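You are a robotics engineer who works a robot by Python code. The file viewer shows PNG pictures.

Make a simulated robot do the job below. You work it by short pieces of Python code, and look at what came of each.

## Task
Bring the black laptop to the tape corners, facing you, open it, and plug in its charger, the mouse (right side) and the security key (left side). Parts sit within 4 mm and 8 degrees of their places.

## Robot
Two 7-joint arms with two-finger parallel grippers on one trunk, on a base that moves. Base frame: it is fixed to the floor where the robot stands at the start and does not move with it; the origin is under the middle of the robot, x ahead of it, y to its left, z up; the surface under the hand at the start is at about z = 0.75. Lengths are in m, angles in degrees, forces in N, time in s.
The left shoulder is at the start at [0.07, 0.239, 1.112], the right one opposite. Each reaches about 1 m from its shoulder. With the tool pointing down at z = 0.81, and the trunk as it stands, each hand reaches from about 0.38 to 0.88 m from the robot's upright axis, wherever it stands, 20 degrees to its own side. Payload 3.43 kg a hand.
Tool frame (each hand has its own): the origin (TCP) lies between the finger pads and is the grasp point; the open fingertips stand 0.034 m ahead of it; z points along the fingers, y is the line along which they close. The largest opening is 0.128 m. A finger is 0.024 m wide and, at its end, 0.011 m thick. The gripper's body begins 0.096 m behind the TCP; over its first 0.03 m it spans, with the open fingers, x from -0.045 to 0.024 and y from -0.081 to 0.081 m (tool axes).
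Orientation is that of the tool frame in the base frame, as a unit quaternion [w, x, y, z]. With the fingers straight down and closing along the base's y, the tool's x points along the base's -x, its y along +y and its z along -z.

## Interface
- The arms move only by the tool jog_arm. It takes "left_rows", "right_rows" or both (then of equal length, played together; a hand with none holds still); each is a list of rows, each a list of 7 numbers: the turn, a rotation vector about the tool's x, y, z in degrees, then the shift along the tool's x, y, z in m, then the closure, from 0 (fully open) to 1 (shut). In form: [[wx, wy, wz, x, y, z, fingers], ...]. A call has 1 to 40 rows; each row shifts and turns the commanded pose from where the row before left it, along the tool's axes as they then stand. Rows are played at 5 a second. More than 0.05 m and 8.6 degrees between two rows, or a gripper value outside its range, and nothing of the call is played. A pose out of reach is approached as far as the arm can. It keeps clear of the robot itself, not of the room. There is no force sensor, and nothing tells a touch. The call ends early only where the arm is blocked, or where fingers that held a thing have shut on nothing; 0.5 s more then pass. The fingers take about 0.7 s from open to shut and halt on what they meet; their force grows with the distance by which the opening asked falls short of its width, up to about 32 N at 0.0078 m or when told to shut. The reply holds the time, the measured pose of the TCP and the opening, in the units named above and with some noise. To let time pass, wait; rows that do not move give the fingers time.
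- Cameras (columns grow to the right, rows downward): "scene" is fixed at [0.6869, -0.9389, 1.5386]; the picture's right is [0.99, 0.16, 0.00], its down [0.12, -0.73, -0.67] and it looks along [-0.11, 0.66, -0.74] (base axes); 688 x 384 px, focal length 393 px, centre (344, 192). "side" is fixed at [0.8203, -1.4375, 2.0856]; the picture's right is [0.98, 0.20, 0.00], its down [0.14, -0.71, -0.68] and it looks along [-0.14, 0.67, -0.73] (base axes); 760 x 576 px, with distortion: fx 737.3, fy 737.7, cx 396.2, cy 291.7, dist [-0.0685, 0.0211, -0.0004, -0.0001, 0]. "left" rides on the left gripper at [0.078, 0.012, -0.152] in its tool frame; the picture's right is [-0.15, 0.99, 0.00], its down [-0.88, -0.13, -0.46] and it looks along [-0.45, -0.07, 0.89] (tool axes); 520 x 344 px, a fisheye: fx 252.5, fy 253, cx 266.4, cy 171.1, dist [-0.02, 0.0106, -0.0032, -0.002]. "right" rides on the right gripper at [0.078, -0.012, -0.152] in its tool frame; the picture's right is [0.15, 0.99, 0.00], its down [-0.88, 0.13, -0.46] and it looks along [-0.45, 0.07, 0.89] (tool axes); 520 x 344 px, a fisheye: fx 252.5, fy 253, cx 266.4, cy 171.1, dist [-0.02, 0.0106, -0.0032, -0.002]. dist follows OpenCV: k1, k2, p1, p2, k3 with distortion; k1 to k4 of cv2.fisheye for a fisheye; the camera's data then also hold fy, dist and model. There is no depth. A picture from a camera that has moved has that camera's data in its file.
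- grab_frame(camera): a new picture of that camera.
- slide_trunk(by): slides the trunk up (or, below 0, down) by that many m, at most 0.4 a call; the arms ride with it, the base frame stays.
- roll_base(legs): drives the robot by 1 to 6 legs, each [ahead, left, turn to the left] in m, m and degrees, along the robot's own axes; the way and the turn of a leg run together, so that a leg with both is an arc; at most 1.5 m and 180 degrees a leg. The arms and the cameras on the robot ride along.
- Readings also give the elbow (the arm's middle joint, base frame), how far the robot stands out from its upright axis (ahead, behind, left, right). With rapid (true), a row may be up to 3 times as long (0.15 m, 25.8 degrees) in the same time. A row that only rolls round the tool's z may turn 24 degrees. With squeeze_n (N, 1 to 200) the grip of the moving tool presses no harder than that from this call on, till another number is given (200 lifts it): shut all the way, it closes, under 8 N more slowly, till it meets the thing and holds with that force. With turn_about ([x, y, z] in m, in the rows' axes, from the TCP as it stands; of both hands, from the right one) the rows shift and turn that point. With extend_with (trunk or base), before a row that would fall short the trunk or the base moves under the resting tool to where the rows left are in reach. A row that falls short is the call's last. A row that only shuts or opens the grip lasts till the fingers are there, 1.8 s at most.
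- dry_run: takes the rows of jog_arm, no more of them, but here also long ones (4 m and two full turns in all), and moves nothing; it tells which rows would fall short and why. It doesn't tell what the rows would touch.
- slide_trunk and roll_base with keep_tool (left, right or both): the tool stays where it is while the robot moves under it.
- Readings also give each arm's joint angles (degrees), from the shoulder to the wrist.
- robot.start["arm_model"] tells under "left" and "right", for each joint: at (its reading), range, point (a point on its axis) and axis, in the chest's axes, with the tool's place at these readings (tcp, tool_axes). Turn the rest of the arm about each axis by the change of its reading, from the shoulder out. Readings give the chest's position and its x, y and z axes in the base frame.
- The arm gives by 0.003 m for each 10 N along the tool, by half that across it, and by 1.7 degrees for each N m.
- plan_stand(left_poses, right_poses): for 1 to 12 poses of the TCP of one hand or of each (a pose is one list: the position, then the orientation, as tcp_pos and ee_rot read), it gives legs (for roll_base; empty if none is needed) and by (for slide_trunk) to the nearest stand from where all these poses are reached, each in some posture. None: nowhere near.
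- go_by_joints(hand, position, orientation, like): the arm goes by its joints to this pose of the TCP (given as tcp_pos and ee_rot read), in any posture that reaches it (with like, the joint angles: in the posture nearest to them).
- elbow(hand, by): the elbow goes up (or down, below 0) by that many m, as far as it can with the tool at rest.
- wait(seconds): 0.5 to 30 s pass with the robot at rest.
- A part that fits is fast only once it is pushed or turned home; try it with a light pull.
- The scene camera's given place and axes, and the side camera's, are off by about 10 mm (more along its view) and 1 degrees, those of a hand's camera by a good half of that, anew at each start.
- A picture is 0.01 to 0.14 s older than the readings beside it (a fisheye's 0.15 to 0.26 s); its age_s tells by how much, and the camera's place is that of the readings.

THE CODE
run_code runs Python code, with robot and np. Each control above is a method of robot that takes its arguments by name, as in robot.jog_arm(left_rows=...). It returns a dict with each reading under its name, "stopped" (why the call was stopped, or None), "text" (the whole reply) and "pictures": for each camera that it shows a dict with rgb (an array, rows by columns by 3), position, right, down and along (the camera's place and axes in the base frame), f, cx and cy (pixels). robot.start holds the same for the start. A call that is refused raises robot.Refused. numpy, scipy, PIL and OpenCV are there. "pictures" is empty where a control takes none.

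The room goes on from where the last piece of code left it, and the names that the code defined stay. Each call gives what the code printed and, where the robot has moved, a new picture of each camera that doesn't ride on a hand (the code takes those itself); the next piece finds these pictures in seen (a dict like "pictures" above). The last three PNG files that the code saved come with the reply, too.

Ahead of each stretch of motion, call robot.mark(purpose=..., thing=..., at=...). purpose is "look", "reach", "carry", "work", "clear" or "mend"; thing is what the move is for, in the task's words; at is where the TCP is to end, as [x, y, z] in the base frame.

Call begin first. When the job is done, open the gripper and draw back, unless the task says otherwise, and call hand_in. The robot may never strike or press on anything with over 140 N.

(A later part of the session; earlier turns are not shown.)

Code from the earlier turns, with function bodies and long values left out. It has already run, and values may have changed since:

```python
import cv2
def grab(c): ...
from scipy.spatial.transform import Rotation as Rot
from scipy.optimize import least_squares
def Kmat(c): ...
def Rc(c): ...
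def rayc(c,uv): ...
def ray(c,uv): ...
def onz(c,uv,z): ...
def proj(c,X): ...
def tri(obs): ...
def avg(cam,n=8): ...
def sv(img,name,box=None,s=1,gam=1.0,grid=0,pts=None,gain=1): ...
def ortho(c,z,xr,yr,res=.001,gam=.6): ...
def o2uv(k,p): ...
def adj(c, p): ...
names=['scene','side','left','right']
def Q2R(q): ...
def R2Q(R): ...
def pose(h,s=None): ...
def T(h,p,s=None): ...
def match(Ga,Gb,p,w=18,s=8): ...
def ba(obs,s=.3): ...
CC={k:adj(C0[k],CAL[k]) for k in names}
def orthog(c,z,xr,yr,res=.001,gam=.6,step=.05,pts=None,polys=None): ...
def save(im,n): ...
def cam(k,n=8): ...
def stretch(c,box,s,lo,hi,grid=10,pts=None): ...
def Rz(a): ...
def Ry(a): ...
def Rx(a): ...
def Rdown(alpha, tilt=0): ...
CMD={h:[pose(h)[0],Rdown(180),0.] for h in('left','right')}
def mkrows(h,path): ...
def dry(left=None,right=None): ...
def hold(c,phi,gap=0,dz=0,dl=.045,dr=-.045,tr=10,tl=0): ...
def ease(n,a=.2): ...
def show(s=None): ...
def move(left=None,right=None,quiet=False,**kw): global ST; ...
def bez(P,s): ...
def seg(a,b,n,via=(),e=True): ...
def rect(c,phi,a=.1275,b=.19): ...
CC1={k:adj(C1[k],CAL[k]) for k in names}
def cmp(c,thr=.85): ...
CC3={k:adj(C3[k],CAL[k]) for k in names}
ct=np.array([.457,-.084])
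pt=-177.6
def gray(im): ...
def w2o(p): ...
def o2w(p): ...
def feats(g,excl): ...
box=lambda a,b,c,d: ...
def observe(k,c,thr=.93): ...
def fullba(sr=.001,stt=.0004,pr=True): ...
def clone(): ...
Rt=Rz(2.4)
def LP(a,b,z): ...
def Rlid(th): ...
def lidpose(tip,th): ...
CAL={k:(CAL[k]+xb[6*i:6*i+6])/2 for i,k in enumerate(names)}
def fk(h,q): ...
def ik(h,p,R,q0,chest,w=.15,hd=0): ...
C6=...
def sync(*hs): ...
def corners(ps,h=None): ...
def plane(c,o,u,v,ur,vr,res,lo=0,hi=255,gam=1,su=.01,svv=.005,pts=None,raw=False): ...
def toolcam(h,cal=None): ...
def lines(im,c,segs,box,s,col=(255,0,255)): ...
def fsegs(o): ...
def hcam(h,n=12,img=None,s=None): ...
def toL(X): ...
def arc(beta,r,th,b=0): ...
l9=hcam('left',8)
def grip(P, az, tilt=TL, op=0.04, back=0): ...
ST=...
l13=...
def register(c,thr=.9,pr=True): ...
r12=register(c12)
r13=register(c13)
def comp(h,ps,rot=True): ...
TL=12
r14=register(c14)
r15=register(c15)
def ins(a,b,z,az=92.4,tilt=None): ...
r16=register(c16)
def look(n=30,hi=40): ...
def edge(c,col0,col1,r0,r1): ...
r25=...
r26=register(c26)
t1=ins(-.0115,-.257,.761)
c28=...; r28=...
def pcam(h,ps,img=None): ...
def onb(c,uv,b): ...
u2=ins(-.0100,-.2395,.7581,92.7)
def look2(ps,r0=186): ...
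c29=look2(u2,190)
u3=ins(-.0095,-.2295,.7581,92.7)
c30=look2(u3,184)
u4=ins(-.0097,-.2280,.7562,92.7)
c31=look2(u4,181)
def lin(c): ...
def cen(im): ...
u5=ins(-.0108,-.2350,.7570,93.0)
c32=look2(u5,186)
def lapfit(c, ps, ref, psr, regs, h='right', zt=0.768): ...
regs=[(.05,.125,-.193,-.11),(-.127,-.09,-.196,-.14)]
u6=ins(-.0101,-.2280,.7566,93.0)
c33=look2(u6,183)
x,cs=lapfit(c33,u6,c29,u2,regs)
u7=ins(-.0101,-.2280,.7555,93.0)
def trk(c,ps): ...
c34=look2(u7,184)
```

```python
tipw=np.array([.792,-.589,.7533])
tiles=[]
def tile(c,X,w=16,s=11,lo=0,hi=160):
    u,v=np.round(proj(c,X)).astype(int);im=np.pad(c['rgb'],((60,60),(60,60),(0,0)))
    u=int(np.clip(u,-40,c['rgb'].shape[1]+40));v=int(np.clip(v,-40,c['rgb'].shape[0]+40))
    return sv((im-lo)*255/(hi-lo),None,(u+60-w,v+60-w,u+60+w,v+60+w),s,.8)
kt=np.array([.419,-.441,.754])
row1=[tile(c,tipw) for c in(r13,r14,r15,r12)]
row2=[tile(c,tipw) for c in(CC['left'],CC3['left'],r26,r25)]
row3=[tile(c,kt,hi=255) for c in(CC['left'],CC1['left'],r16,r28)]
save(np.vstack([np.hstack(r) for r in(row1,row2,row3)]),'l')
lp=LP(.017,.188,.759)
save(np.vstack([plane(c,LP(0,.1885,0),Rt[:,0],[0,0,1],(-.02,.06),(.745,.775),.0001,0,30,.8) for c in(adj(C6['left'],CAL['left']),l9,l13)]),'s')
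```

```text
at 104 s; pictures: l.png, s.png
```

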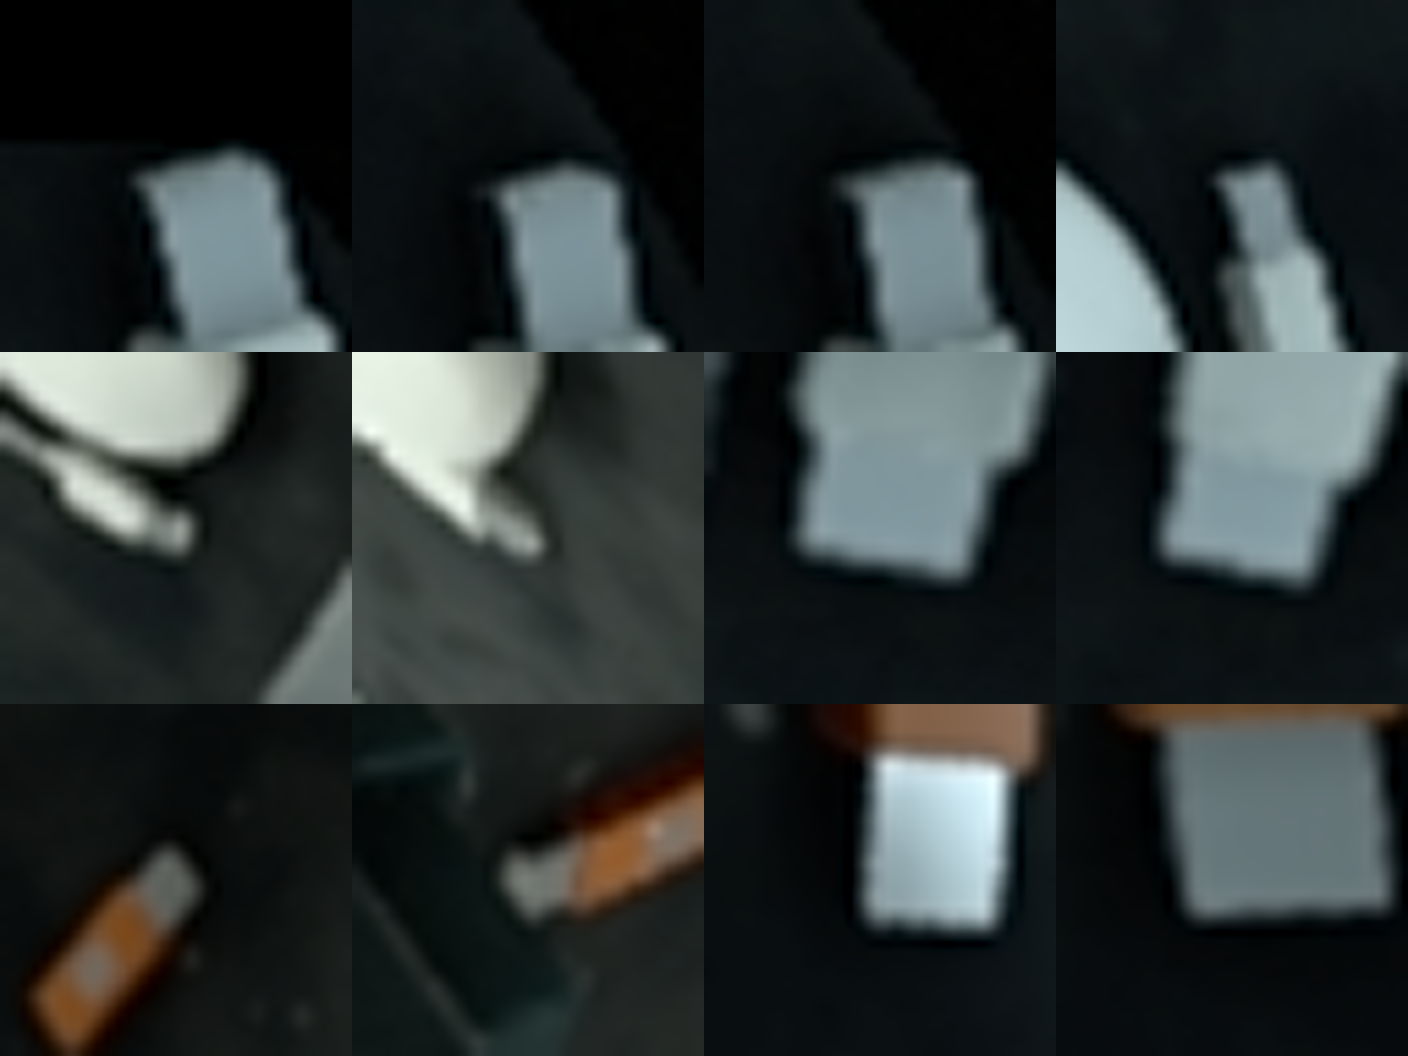

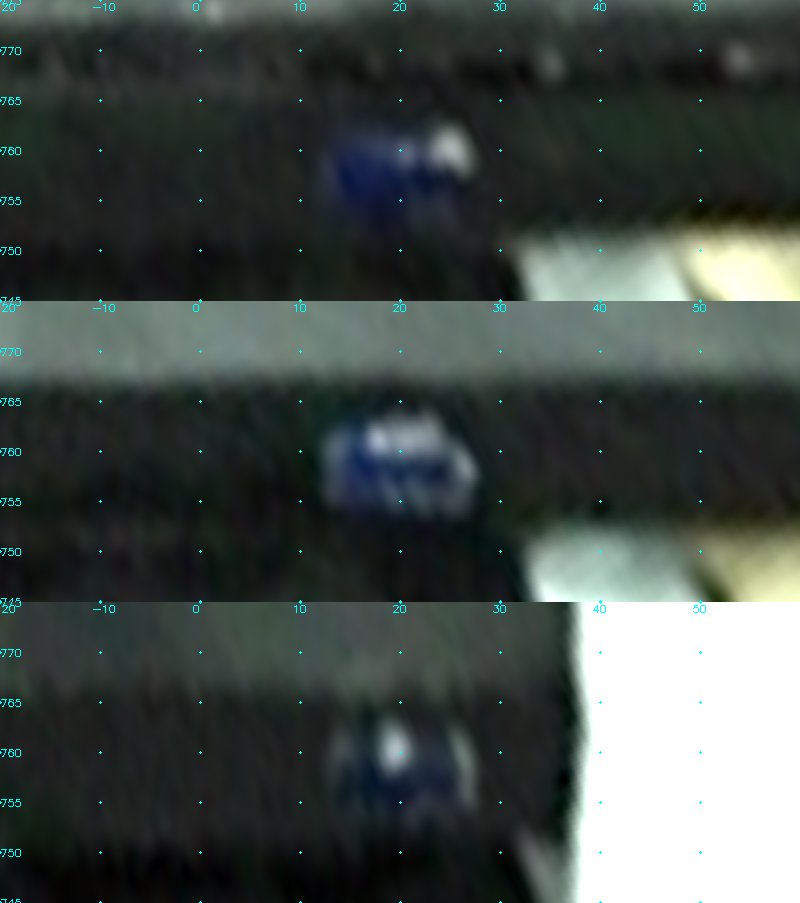

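```python
def trk(c,ps,pr=True):
    x,cs=lapfit(c,ps,c29,u2,regs);w=(toL(ps[0]+ps[1]@[.012,0,.034])*1e3+x[:3])
    if pr: print(x.round(2),round(cs,1),'corner',w.round(2))
    return w
for a in(-.0105,-.0109):
    u8=ins(a,-.2303,.7557,93.)
    move(None,[ins(a+.0002,-.2303,.7557,93.),u8],quiet=True)
    c35=hcam('right',20);w=trk(c35,u8)
    if w[1]>-231.8: break
show();c35=look2(u8,185)
print(c35['rgb'][178:191,246:271].mean(2).round().astype(int))
```

```text
[  0.94  -2.09  -0.11 -11.5  -14.    -5.48] 69.0 corner [  -9.56 -232.39  755.59]
[  1.46  -2.1   -0.08  -7.89 -11.1   -3.49] 66.7 corner [  -9.44 -232.4   755.62]
t 105.3 stopped None base [0.0166, -0.1188, 1.2] chest [0.0184, -0.1205, 1.1143]
  left [0.4864 0.1837 0.7917] err mm [0.6 0.8 0.7] deg [0.3 0.  0. ] open 0.1274 q [91.6, 58.1, -107.3, 125.5, -98.9, 76.8, -110.2] elb [0.3273, 0.4704, 1.1132]
  right [ 0.4564 -0.3097  0.7925] err mm [0.9 0.2 1. ] deg [-0.7 -0.2 -0.5] open 0.015 q [96.7, 51.1, -115.7, 132.5, -99.2, 61.0, 169.8] elb [0.3824, -0.6688, 1.1361]
corner [-0.0099 -0.2306  0.7568]
edge 188.58777628315136 [-0.012 -0.193  0.77 ]
[[ 17  29  49  55  42  65 108 111 105 104 107 110 113 115 117 119 122 124 129 132  97  52  14   0   1]
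 [ 17  33  54  55  47  70 106 106  98  96 101 105 108 110 113 116 118 119 118 116  76  34   6   0   1]
 [ 17  31  47  36  37  67 101 101  93  92  98 101 104 107 110 113 115 112 109 105  65  26   3   0   2]
 [ 17  27  38  22  23  53  82  81  79  85  96  99 102 104 107 110 109 105 100  91  54  19   2   0   3]
 [ 16  24  31  16  11  31  52  50  55  69  84  88  91  93  94  97  94  90  84  68  39  15   2   1   3]
 [ 16  23  29  14   3   8  17  17  23  37  53  58  60  58  56  60  60  62  57  37  25  16   3   0   2]
 [ 16  21  25  11   2   1   2   2   4  12  22  25  26  24  22  24  25  28  29  23  24  16   4   1   2]
 [ 16  19  20   8   1   1   1   1   1   1   3   3   3   3   3   4   3   5   9  14  16  10   2   1   1]
 [ 17  17  16   8   4   2   2   1   1   1   0   0   0   0   0   1   1   1   1   3   4   2   1   1   2]
 [ 16  15  15  14  12  10   7   5   4   3   2   2   2   1   1   1   1   1   1   1   1   1   1   1   3]
 [ 14  13  15  21  23  23  21  20  18  17  16  14  12   9   7   4   3   3   3   2   2   2   1   1   3]
 [ 12  12  18  26  29  29  29  28  27  26  26  25  23  21  20  17  16  14  13  12  10   8   5   3   3]
 [ 10  12  22  29  31  31  31  31  31  31  31  30  30  30  30  29  27  26  25  24  22  19  17  15  13]]
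at 105 s; pictures: scene, side, l.png
```

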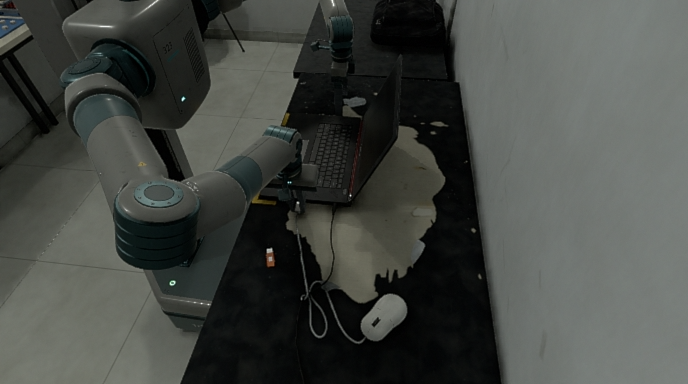

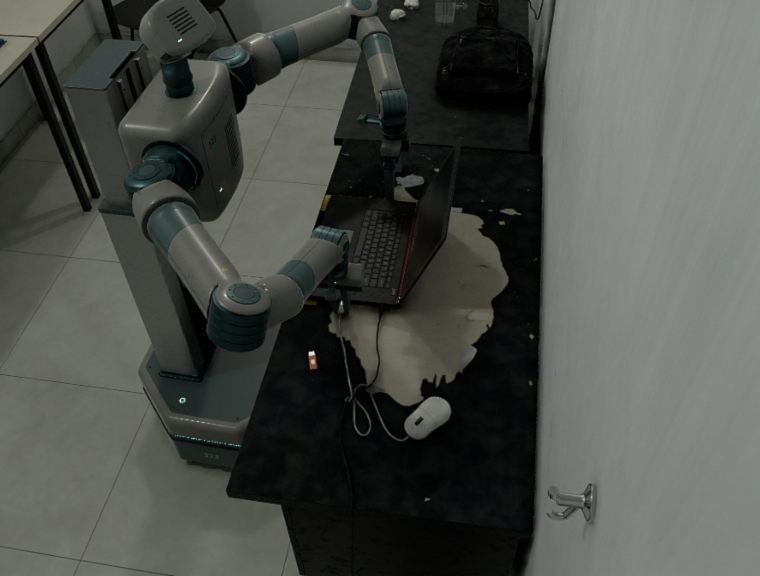

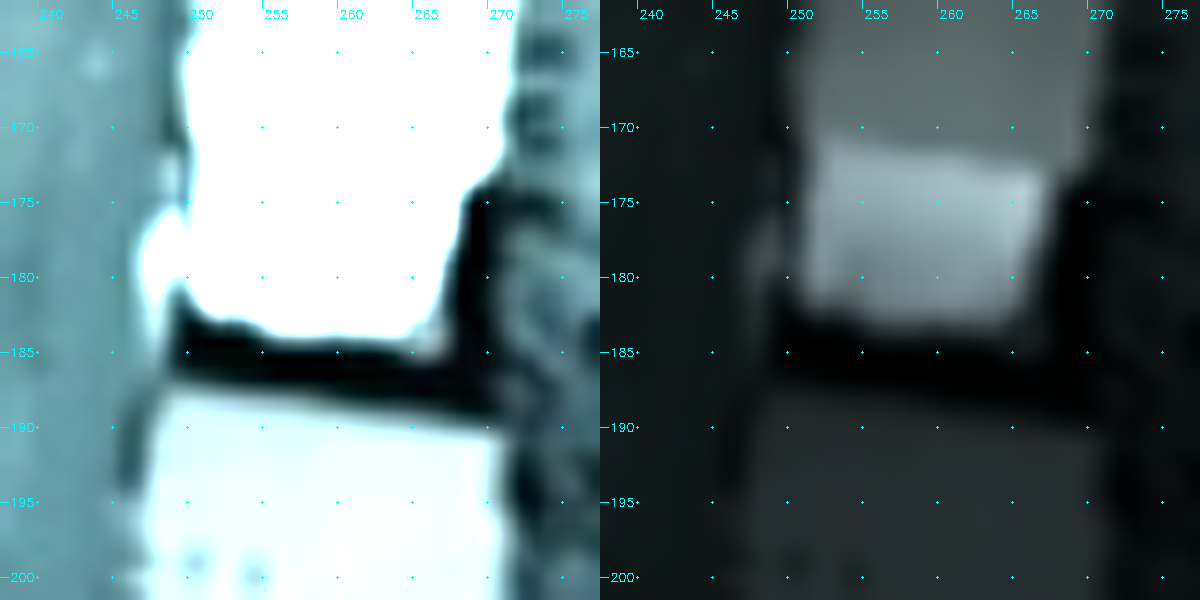

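```python
u9=ins(-.0107,-.2238,.7560,93.)
move(None,seg(CMD['right'],u9,5,e=False))
c36=look2(u9,185);trk(c36,u9)
print(c36['rgb'][178:191,246:271].mean(2).round().astype(int))
```

```text
t 106.6 stopped None base [0.0166, -0.119, 1.2] chest [0.0181, -0.1216, 1.1139]
  left [0.4873 0.1848 0.7913] err mm [1.5 1.9 0.3] deg [0.3 0.2 0. ] open 0.1271 q [91.6, 58.1, -107.3, 125.5, -98.9, 76.9, -110.2] elb [0.3273, 0.4704, 1.1132]
  right [ 0.4564 -0.3093  0.7928] err mm [ 1.  -5.9  1. ] deg [-1.4 -0.1 -0.7] open 0.015 q [96.7, 50.5, -115.5, 132.5, -99.3, 61.8, 170.6] elb [0.3888, -0.6655, 1.1337]
corner [-0.01   -0.2306  0.7572]
edge 188.5790362366944 [-0.0113 -0.193   0.7774]
[  1.35  -8.77  -0.27 -22.05 -10.96  -4.58] 58.9 corner [  -9.35 -232.57  755.73]
[[ 18  32  54  62  45  65 108 112 106 105 108 110 113 116 118 120 123 125 130 132  98  52  14   0   2]
 [ 18  35  58  60  49  69 106 107  99  97 102 106 108 111 114 116 119 119 119 116  76  34   6   0   2]
 [ 18  33  50  39  38  67 101 101  93  92  99 102 105 108 110 113 115 113 109 105  65  27   3   0   3]
 [ 17  29  41  24  24  53  82  81  79  86  96 100 102 105 108 110 109 105 100  91  55  20   2   1   3]
 [ 18  26  34  18  12  30  51  50  55  70  84  89  91  93  95  97  94  90  84  69  41  17   2   0   3]
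 [ 18  25  32  16   4   8  17  17  24  38  54  58  58  58  59  61  61  62  57  36  26  17   4   1   2]
 [ 17  22  26  11   2   1   2   2   4  12  23  25  24  23  24  25  26  28  27  19  23  17   4   1   2]
 [ 17  20  20   8   2   1   1   1   1   2   3   4   3   3   3   4   4   5   8  11  15  10   2   1   1]
 [ 17  18  17   9   3   2   2   1   1   1   0   0   0   1   1   1   1   1   2   2   3   2   1   1   2]
 [ 16  15  14  13  11   8   7   5   4   4   3   2   2   2   1   1   2   2   1   1   1   1   1   1   3]
 [ 14  13  15  22  23  23  22  20  19  17  16  14  13  10   7   5   4   3   3   2   2   2   2   2   3]
 [ 12  11  18  26  30  29  29  29  27  27  26  24  24  22  20  18  16  15  14  13  11  10   8   5   5]
 [ 11  12  22  29  31  31  32  32  31  31  31  31  31  31  31  30  28  27  26  25  23  21  19  18  15]]
at 107 s; pictures: scene, side, l.png
```

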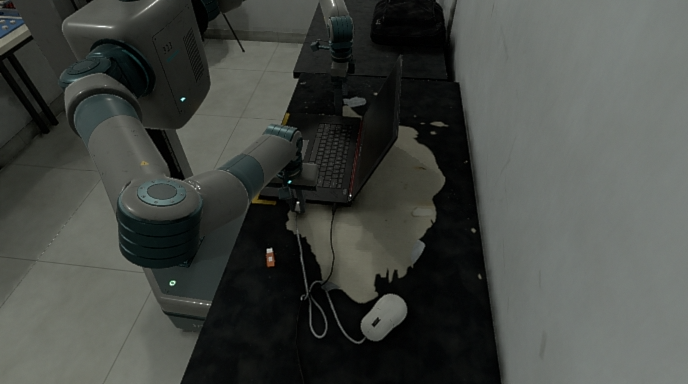

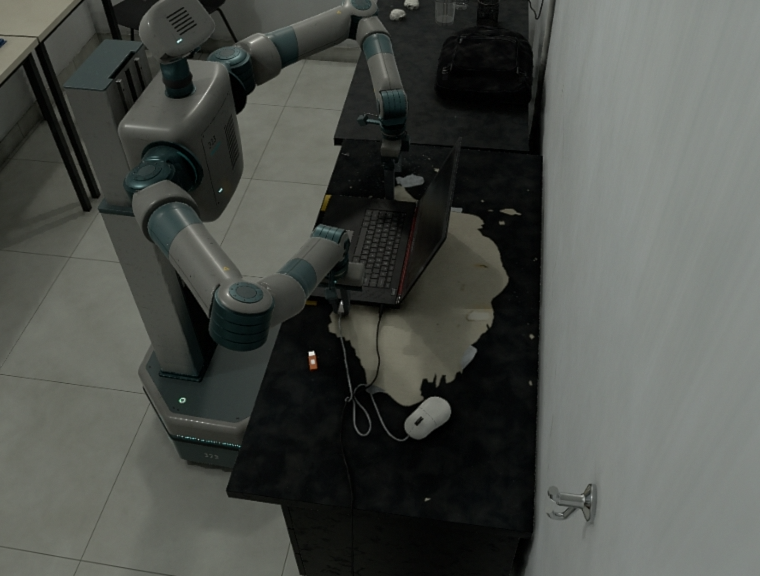

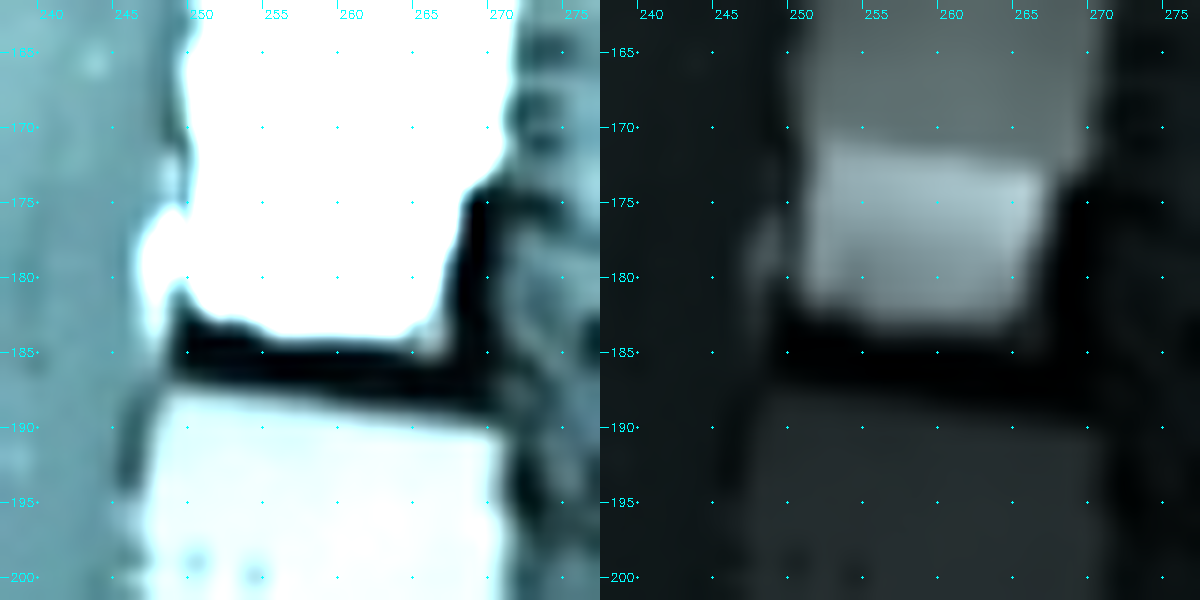

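```python
robot.mark(purpose='mend',thing='mouse plug',at=u9[0].tolist())
ua=ins(-.0104,-.2340,.7562,93.)
move(None,[ins(-.0106,-.229,.756,93.),ins(-.0105,-.233,.7561,93.),ua],quiet=True)
c37=hcam('right',20);w=trk(c37,ua)
```

```text
[  0.99   1.45  -0.37  -4.36 -10.39  -0.04] 57.4 corner [  -9.41 -232.55  755.83]
at 108 s; pictures: scene, side
```

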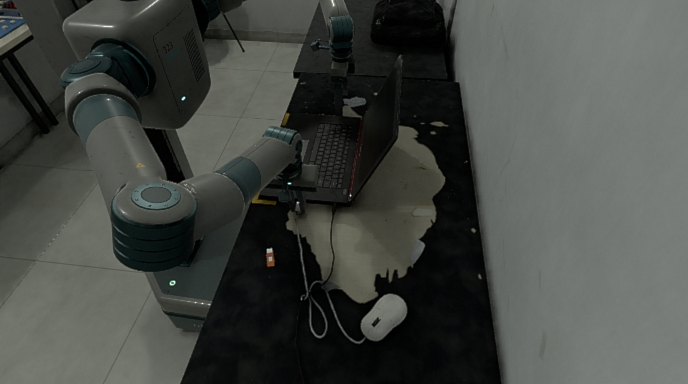

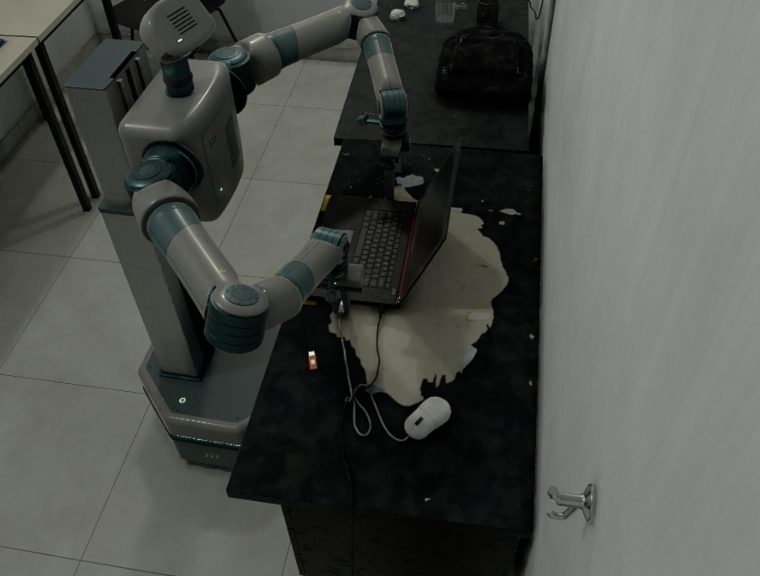

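```python
def step(a,b,z,n=1):
    ps=ins(a*1e-3,b*1e-3,z*1e-3,93.);move(None,seg(CMD['right'],ps,n,e=False),quiet=True)
    c=hcam('right',16);print((a,b,z),end=' ');return c,trk(c,ps)
c,w=step(-10.9,-234.3,756.4)
```

```text
(-10.9, -234.3, 756.4) [ 2.07  1.7   0.01 -1.84 -7.31  5.05] 53.9 corner [  -8.83 -232.6   756.41]
at 108 s; pictures: scene, side
```

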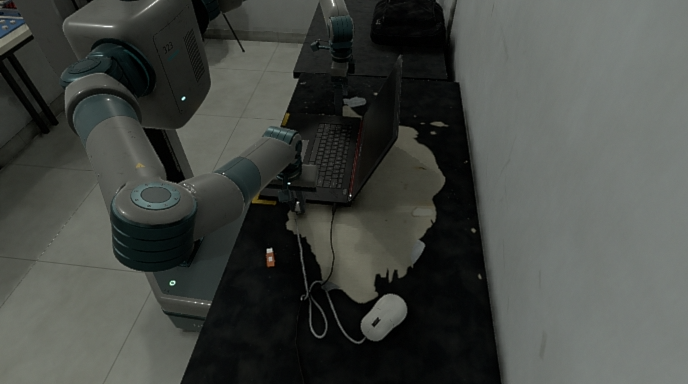

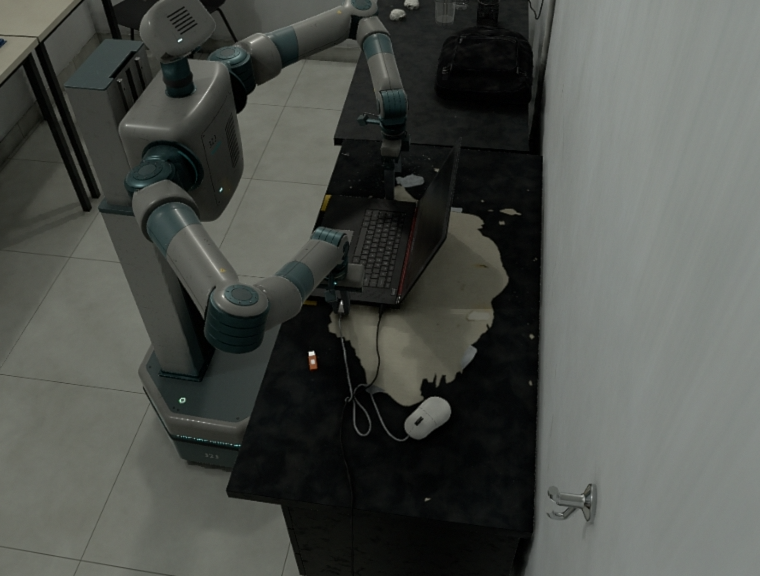

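```python
a=-10.9
for i in range(4):
    a-=.6
    c,w=step(a,-233.3,756.4)
    if w[1]>-232.0 or w[0]<-10.3: break
show()
print(c['rgb'][178:191,246:271].mean(2).round().astype(int))
```

```text
(-11.5, -233.3, 756.4) [ 2.49  0.73  0.12 -1.11 -7.25  3.96] 56.3 corner [  -9.01 -232.57  756.52]
(-12.1, -233.3, 756.4) [ 2.2   1.51  0.39 -1.25 -9.89  1.72] 50.3 corner [  -9.9  -231.79  756.79]
t 108.7 stopped None base [0.0167, -0.1189, 1.2] chest [0.0183, -0.1192, 1.1131]
  left [0.4873 0.1852 0.7909] err mm [ 1.5  2.3 -0.1] deg [ 0.1  0.1 -0.2] open 0.1276 q [91.6, 58.1, -107.2, 125.6, -98.9, 76.8, -110.2] elb [0.3273, 0.4704, 1.1132]
  right [ 0.4566 -0.31    0.7923] err mm [2.2 2.9 0.1] deg [ 0.1 -0.2 -0.3] open 0.015 q [96.3, 51.8, -115.2, 132.7, -99.2, 60.6, 169.1] elb [0.3794, -0.6711, 1.1314]
[[ 16  29  48  55  52  75 109 114 114 112 112 118 122 125 125 122 122 125 133 136 102  55  15   0   2]
 [ 17  33  54  54  49  73 108 111 111 110 109 116 120 122 122 119 120 125 129 128  87  41   9   0   2]
 [ 17  31  46  37  41  69  99 103 104 106 110 116 118 119 119 116 118 123 126 122  72  26   2   1   3]
 [ 16  27  38  22  25  46  65  67  69  76  86  93  96 102 109 111 113 117 120 114  62  16   1   1   5]
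 [ 16  23  31  16   8  16  23  23  24  33  46  54  59  69  84  91  92  93  96  92  49  10   0   1   5]
 [ 16  22  28  12   2   1   1   0   1   4  12  17  19  26  38  47  43  40  44  47  24   3   1   1   3]
 [ 16  20  24  10   2   1   0   0   0   0   1   1   1   2   7  15   9   5   8  15   6   1   1   1   2]
 [ 16  18  20  11   6   3   3   1   1   1   1   1   1   1   1   2   2   1   2   3   2   1   1   1   2]
 [ 16  17  18  17  16  14  13  11  10   9   8   7   6   5   4   3   2   1   1   2   1   1   1   1   2]
 [ 15  16  20  25  27  27  27  25  23  22  21  20  19  17  14  11   7   5   5   4   4   3   3   4   6]
 [ 14  13  18  26  29  29  30  30  29  28  28  28  28  27  26  24  23  22  21  19  18  17  15  15  15]
 [ 12  11  19  27  30  30  31  31  31  31  31  31  31  32  31  31  31  31  30  29  28  27  26  25  23]
 [ 10  12  23  30  31  31  32  32  32  32  32  32  32  33  33  34  34  33  33  33  32  32  32  32  30]]
at 109 s; pictures: scene, side
```

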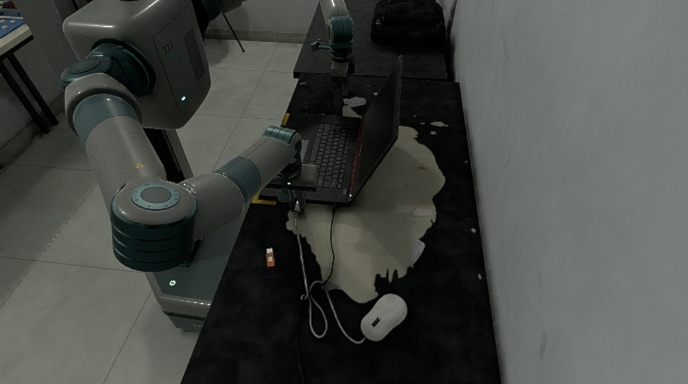

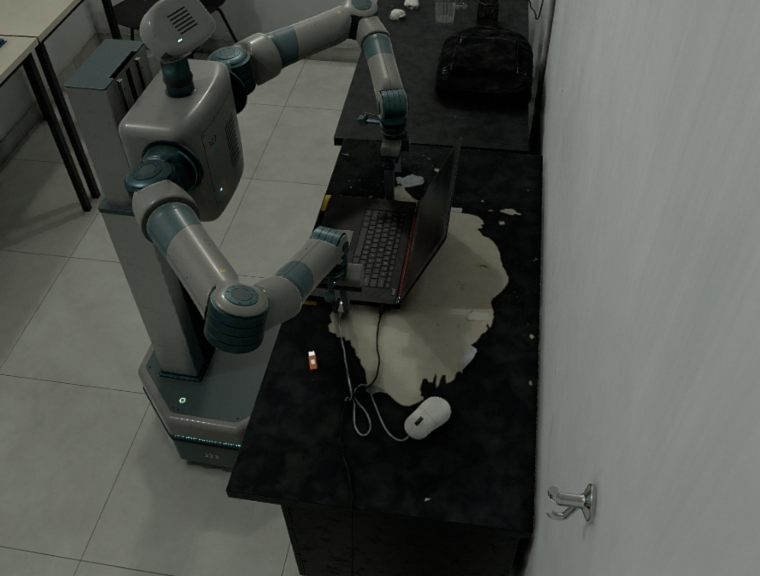

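```python
cIN=c;uIN=CMD['right']
robot.mark(purpose='work',thing='mouse plug',at=ins(-.0118,-.22,.7564,93)[0].tolist())
c,w=step(-11.9,-224,756.4,6);show()
save(np.hstack([stretch(c,(238,162,278,202),15,0,30,5),stretch(c,(238,162,278,202),15,0,200,5)]),'l')
```

```text
(-11.9, -224, 756.4) [  1.73  -3.46   0.33  -7.11 -12.26  -1.67] 61.8 corner [ -10.17 -227.46  756.73]
t 110.1 stopped None base [0.0166, -0.1189, 1.2] chest [0.0183, -0.1199, 1.1131]
  left [0.4873 0.185  0.791 ] err mm [1.5 2.1 0. ] deg [ 0.2  0.1 -0.2] open 0.1272 q [91.6, 58.1, -107.2, 125.6, -98.9, 76.8, -110.2] elb [0.3273, 0.4704, 1.1132]
  right [ 0.4566 -0.3054  0.7929] err mm [ 2.4 -1.8  0.7] deg [-0.3 -0.3 -0.5] open 0.015 q [96.1, 50.7, -114.9, 132.8, -99.5, 61.2, 170.6] elb [0.3874, -0.6655, 1.1324]
at 110 s; pictures: scene, side, l.png
```

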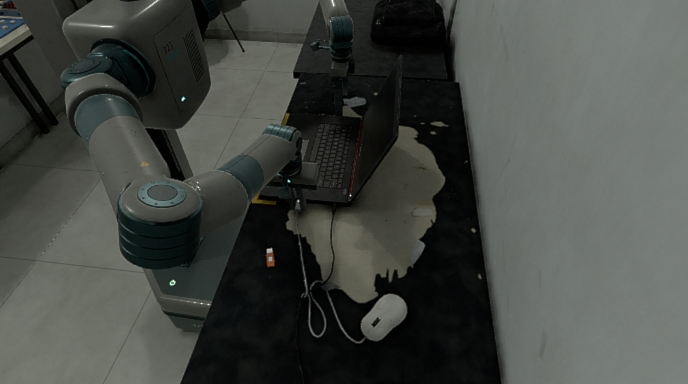

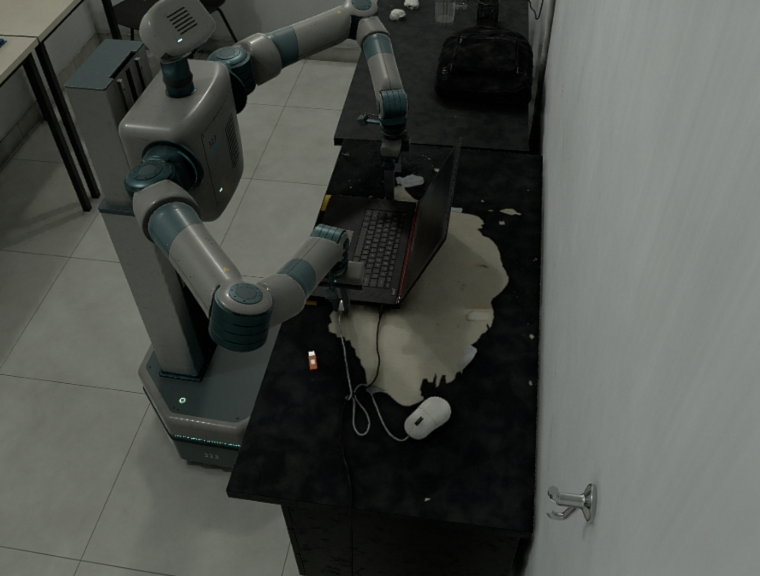

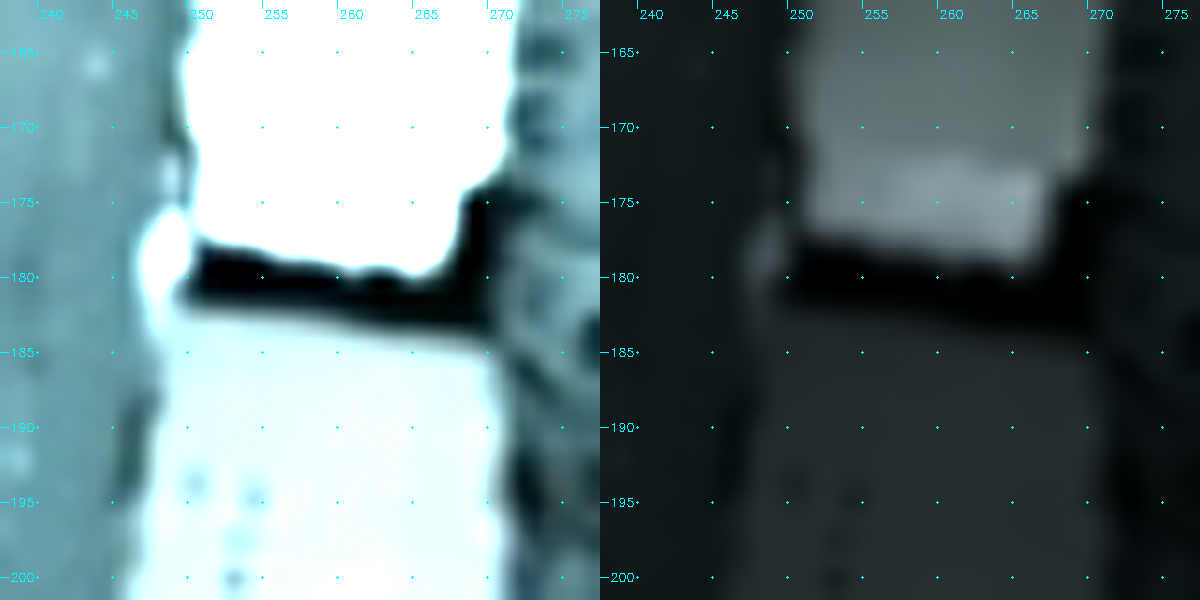

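```python
dry(None,[ins(-.0119,-.209,.7564,93.)])
c,w=step(-11.9,-211.5,756.4,8);show()
save(np.hstack([stretch(c,(238,155,278,195),15,0,30,5),stretch(c,(238,155,278,195),15,0,200,5)]),'l')
```

```text
every row is in reach
(-11.9, -211.5, 756.4) [  2.05  -9.42   0.22 -20.05 -10.3   -0.6 ] 78.6 corner [  -9.85 -220.92  756.62]
t 112.0 stopped None base [0.0166, -0.119, 1.2] chest [0.0187, -0.1217, 1.114]
  left [0.4873 0.1848 0.7913] err mm [1.5 1.9 0.3] deg [0.5 0.  0. ] open 0.1267 q [91.7, 58.1, -107.3, 125.6, -98.9, 76.9, -110.2] elb [0.3273, 0.4704, 1.1132]
  right [ 0.4561 -0.2975  0.7928] err mm [ 2.4 -6.3  0.6] deg [-1.2 -0.2 -0.6] open 0.015 q [95.9, 49.1, -114.4, 132.9, -99.9, 62.2, 172.7] elb [0.3968, -0.6564, 1.1303]
at 112 s; pictures: scene, side, l.png
```

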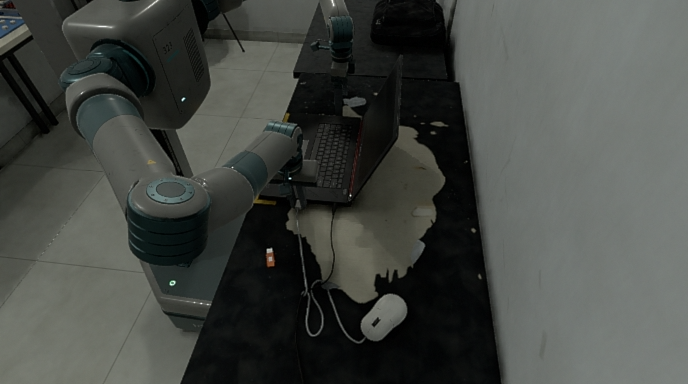

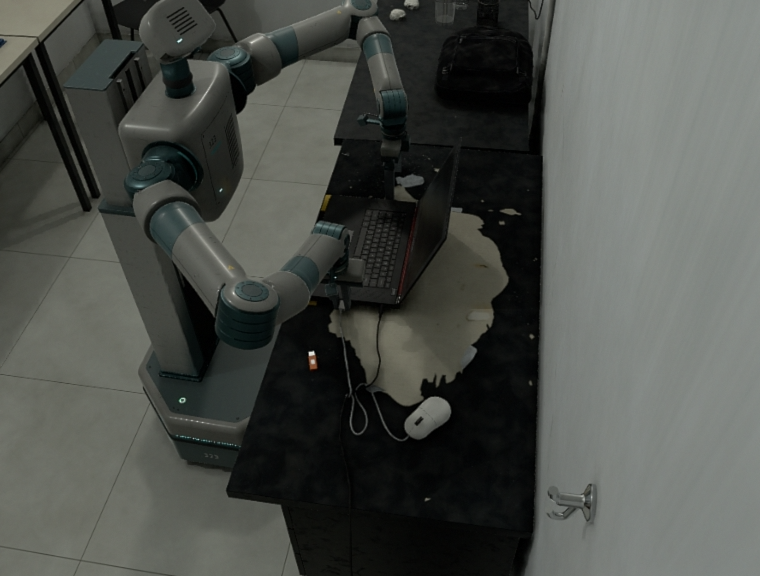

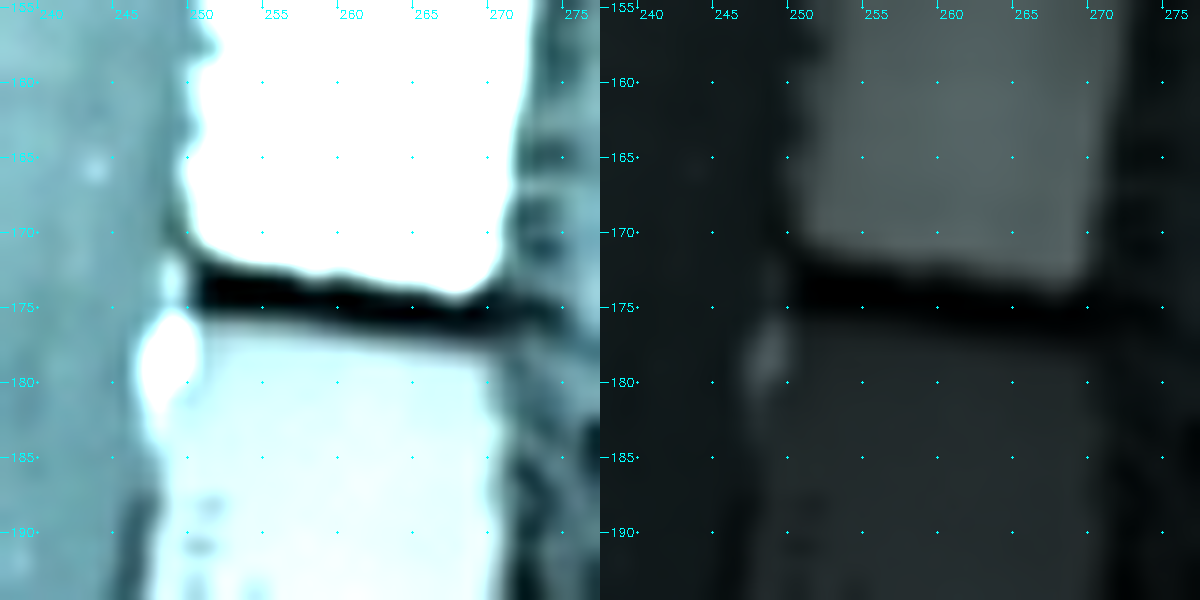

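```python
print(edge(c,258,261,174,184))
c,w=step(-11.9,-208.5,756.4,2);show();print(edge(c,258,261,174,184),edge(c,258,261,168,175))
save(np.hstack([stretch(c,(238,155,278,195),15,0,30,5),stretch(c,(238,155,278,195),15,0,200,5)]),'l')
```

```text
176.58442962309158
(-11.9, -208.5, 756.4) [  1.82 -12.45   0.3  -25.67 -10.23  -1.56] 82.6 corner [ -10.08 -220.95  756.7 ]
t 112.7 stopped None base [0.0167, -0.119, 1.2] chest [0.0185, -0.1219, 1.114]
  left [0.4873 0.1839 0.7913] err mm [1.5 1.  0.3] deg [0.6 0.  0. ] open 0.1269 q [91.7, 58.2, -107.3, 125.5, -99.0, 76.9, -110.2] elb [0.3263, 0.4678, 1.1115]
  right [ 0.4551 -0.2982  0.7932] err mm [  1.5 -10.    1. ] deg [-1.3 -0.1 -0.5] open 0.015 q [95.9, 48.7, -114.3, 132.9, -99.8, 62.4, 172.9] elb [0.394, -0.6569, 1.1345]
176.53242863488808 172.29703981162857
at 113 s; pictures: scene, side, l.png
```

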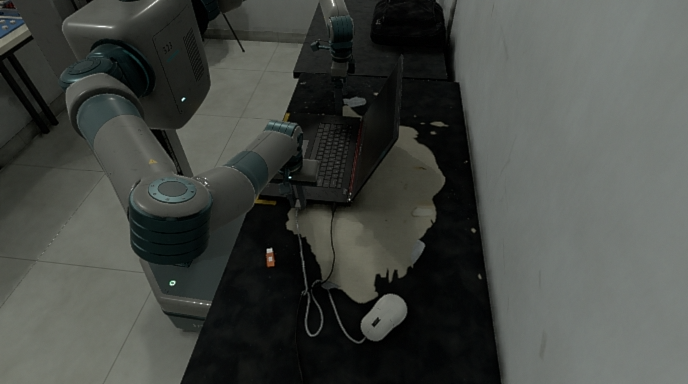

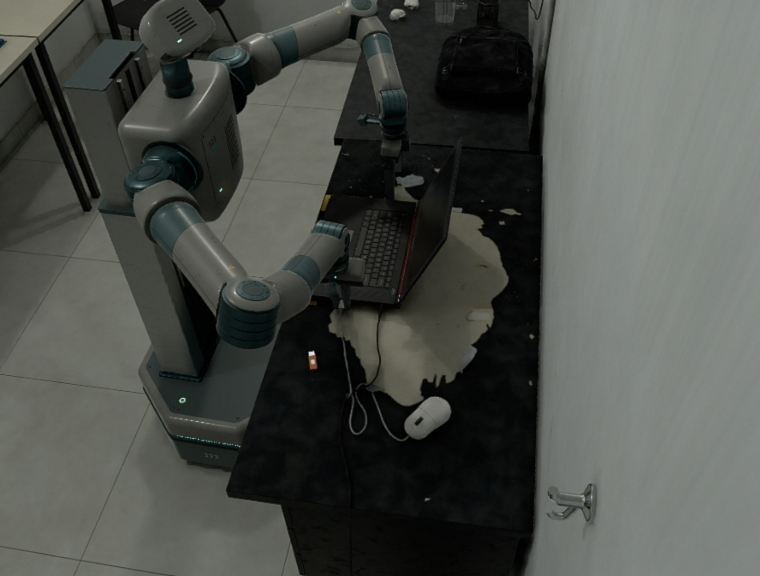

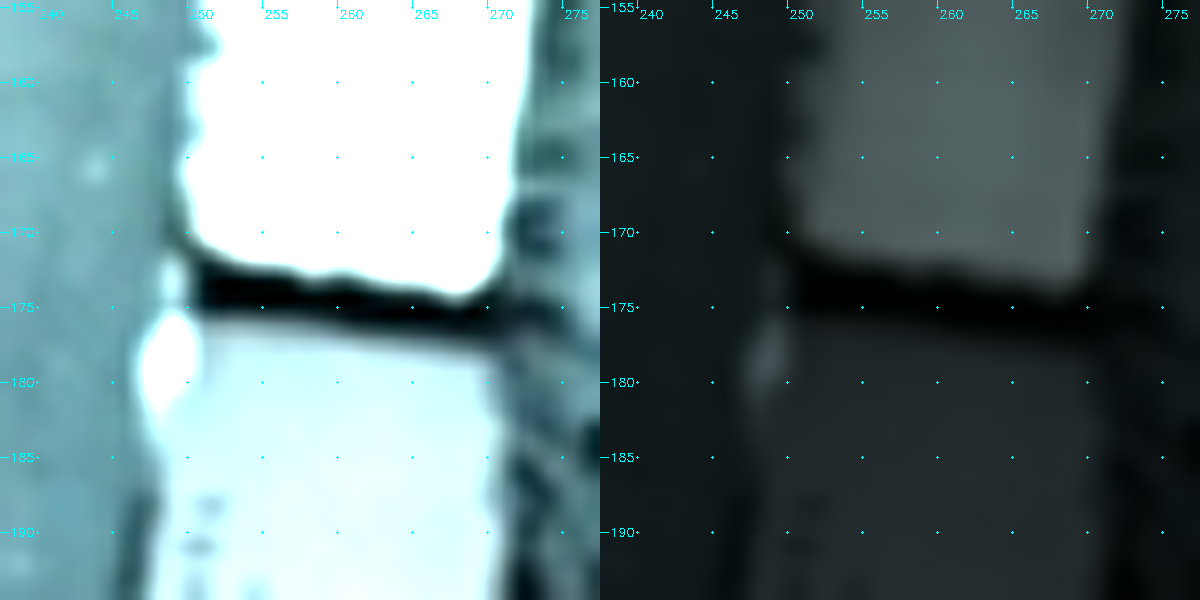

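```python
c,w=step(-11.9,-224.5,756.4,5);show();print(edge(c,258,261,174,184),edge(c,258,261,168,175))
save(np.hstack([stretch(c,(238,155,278,195),15,0,30,5),stretch(c,(238,155,278,195),15,0,200,5)]),'l')
C38={k:cam(k,12) for k in names[:2]}
oo=[orthog(C38[k],.768,(.28,.65),(-.33,.16),.0007,polys=[rect(ct,pt)]) for k in names[:2]]
save(np.hstack(oo),'s')
```

```text
(-11.9, -224.5, 756.4) [ 1.81  3.43  0.63 -1.36 -5.7   8.88] 84.1 corner [ -10.09 -221.07  757.03]
t 114.1 stopped None base [0.0166, -0.1185, 1.2] chest [0.0192, -0.1172, 1.1148]
  left [0.4873 0.1847 0.7901] err mm [ 1.5  1.8 -0.9] deg [0.1 0.  0. ] open 0.1275 q [91.6, 58.1, -107.2, 125.5, -98.9, 76.7, -110.2] elb [0.3269, 0.4745, 1.1132]
  right [ 0.4558 -0.2985  0.7922] err mm [1.5 5.6 0. ] deg [0.5 0.  0. ] open 0.015 q [96.1, 50.5, -115.2, 132.7, -99.3, 59.9, 170.1] elb [0.3892, -0.667, 1.1307]
176.88403549412413 172.29643722223565
at 114 s; pictures: scene, side, l.png, s.png
```

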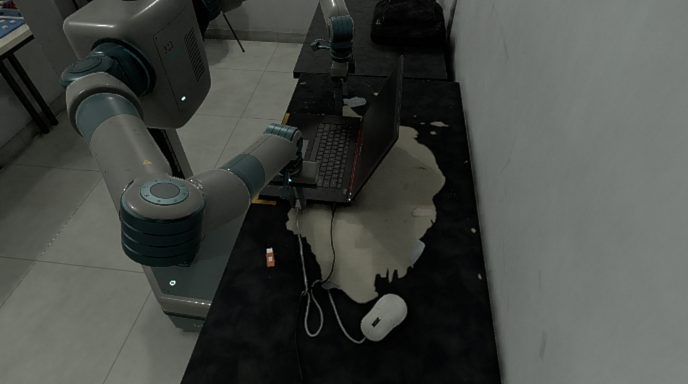

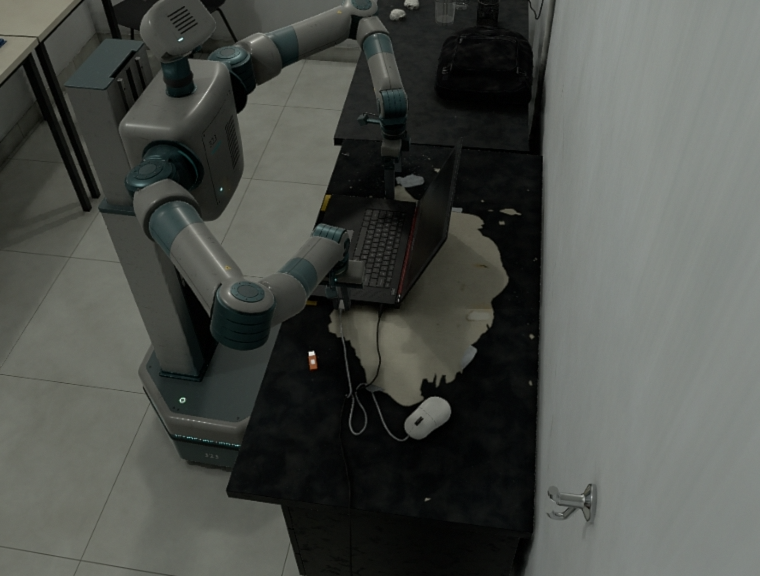

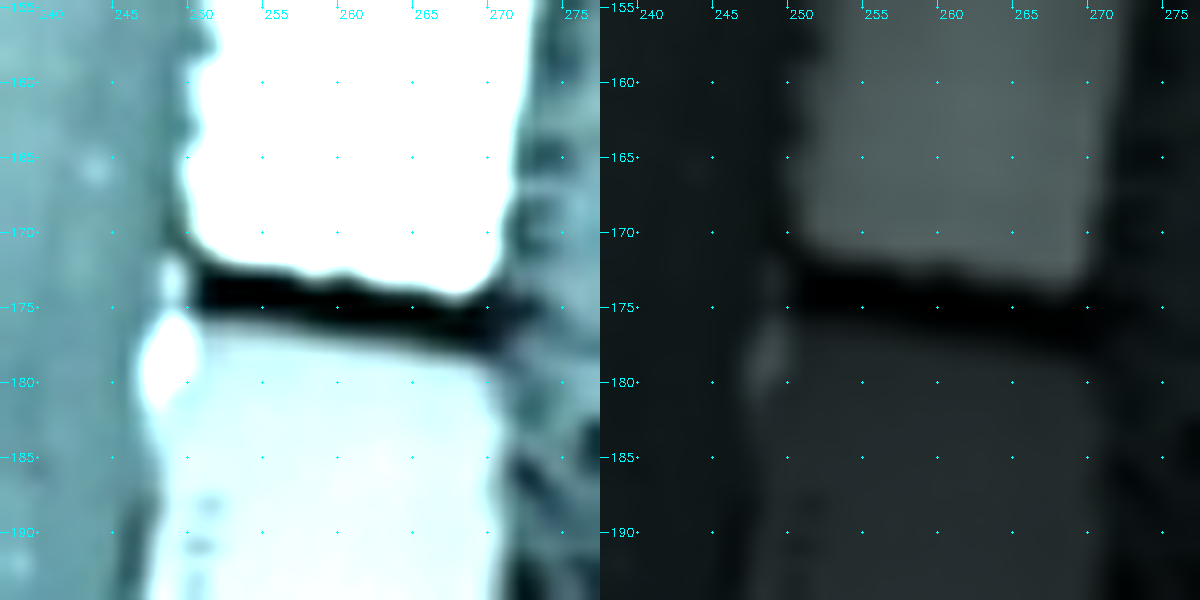

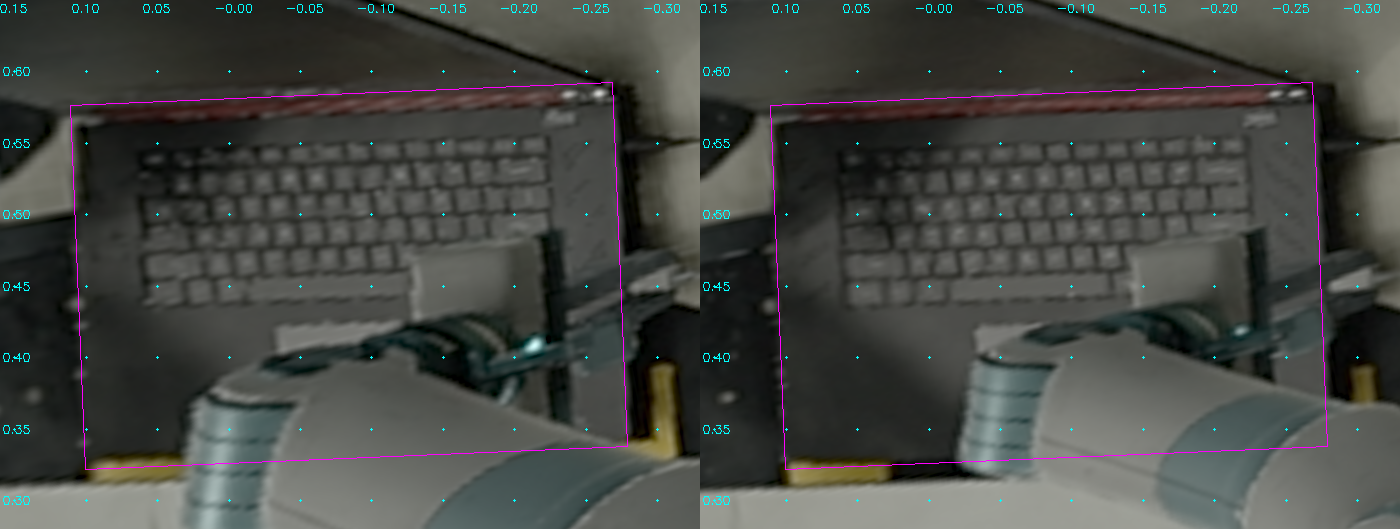

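```python
save(np.hstack([orthog(c,.7585,(.395,.465),(-.51,-.425),.0002,step=.02,gam=.8) for c in(r16,CC['right'],C38['scene'])]),'s')
B0=np.array([.0166,-.1188,0])
def turned(ps,a): return (B0+Rz(a)@(ps[0]-B0),Rz(a)@ps[1],ps[2])
OPK=.036
kaz=108;kd=Rz(kaz)[:,0];Kf=np.array([.4222,-.4515,0])
kpre=grip(Kf-kd*.033+[0,0,.778],kaz,TL,OPK)
rp=(np.array([.52,-.60,.87]),Rdown(-80,-TL),.75);lp=(np.array([.44,.0,.87]),Rdown(-110,-6),1-OPK/.128)
for ang in(22,26):
    k2=turned(kpre,ang);k3=turned(grip(Kf-kd*.03+[0,0,.749],kaz,TL,OPK),ang)
    dry([(CMD['left'][0]+[0,.01,.07],CMD['left'][1],0),lp,k2,k3],[(CMD['right'][0]+[0,0,.07],CMD['right'][1],.75),rp,rp,rp])
    print(ik('left',k3[0],k3[1],np.array([80,0,-90,90,-95,85,30.]),np.array(ST['chest position']),hd=1.2))
```

```text
every row is in reach
(array([  85.4468,  -15.1894, -101.1042,   67.5601,  -83.8024,   89.5081,   31.3601]), np.float64(0.017888173708774935))
every row is in reach
(array([  86.7982,  -10.1669, -102.5041,   72.2577,  -82.2577,   87.6297,   34.5879]), np.float64(0.011590024855578963))
at 114 s; pictures: scene, side, s.png
```

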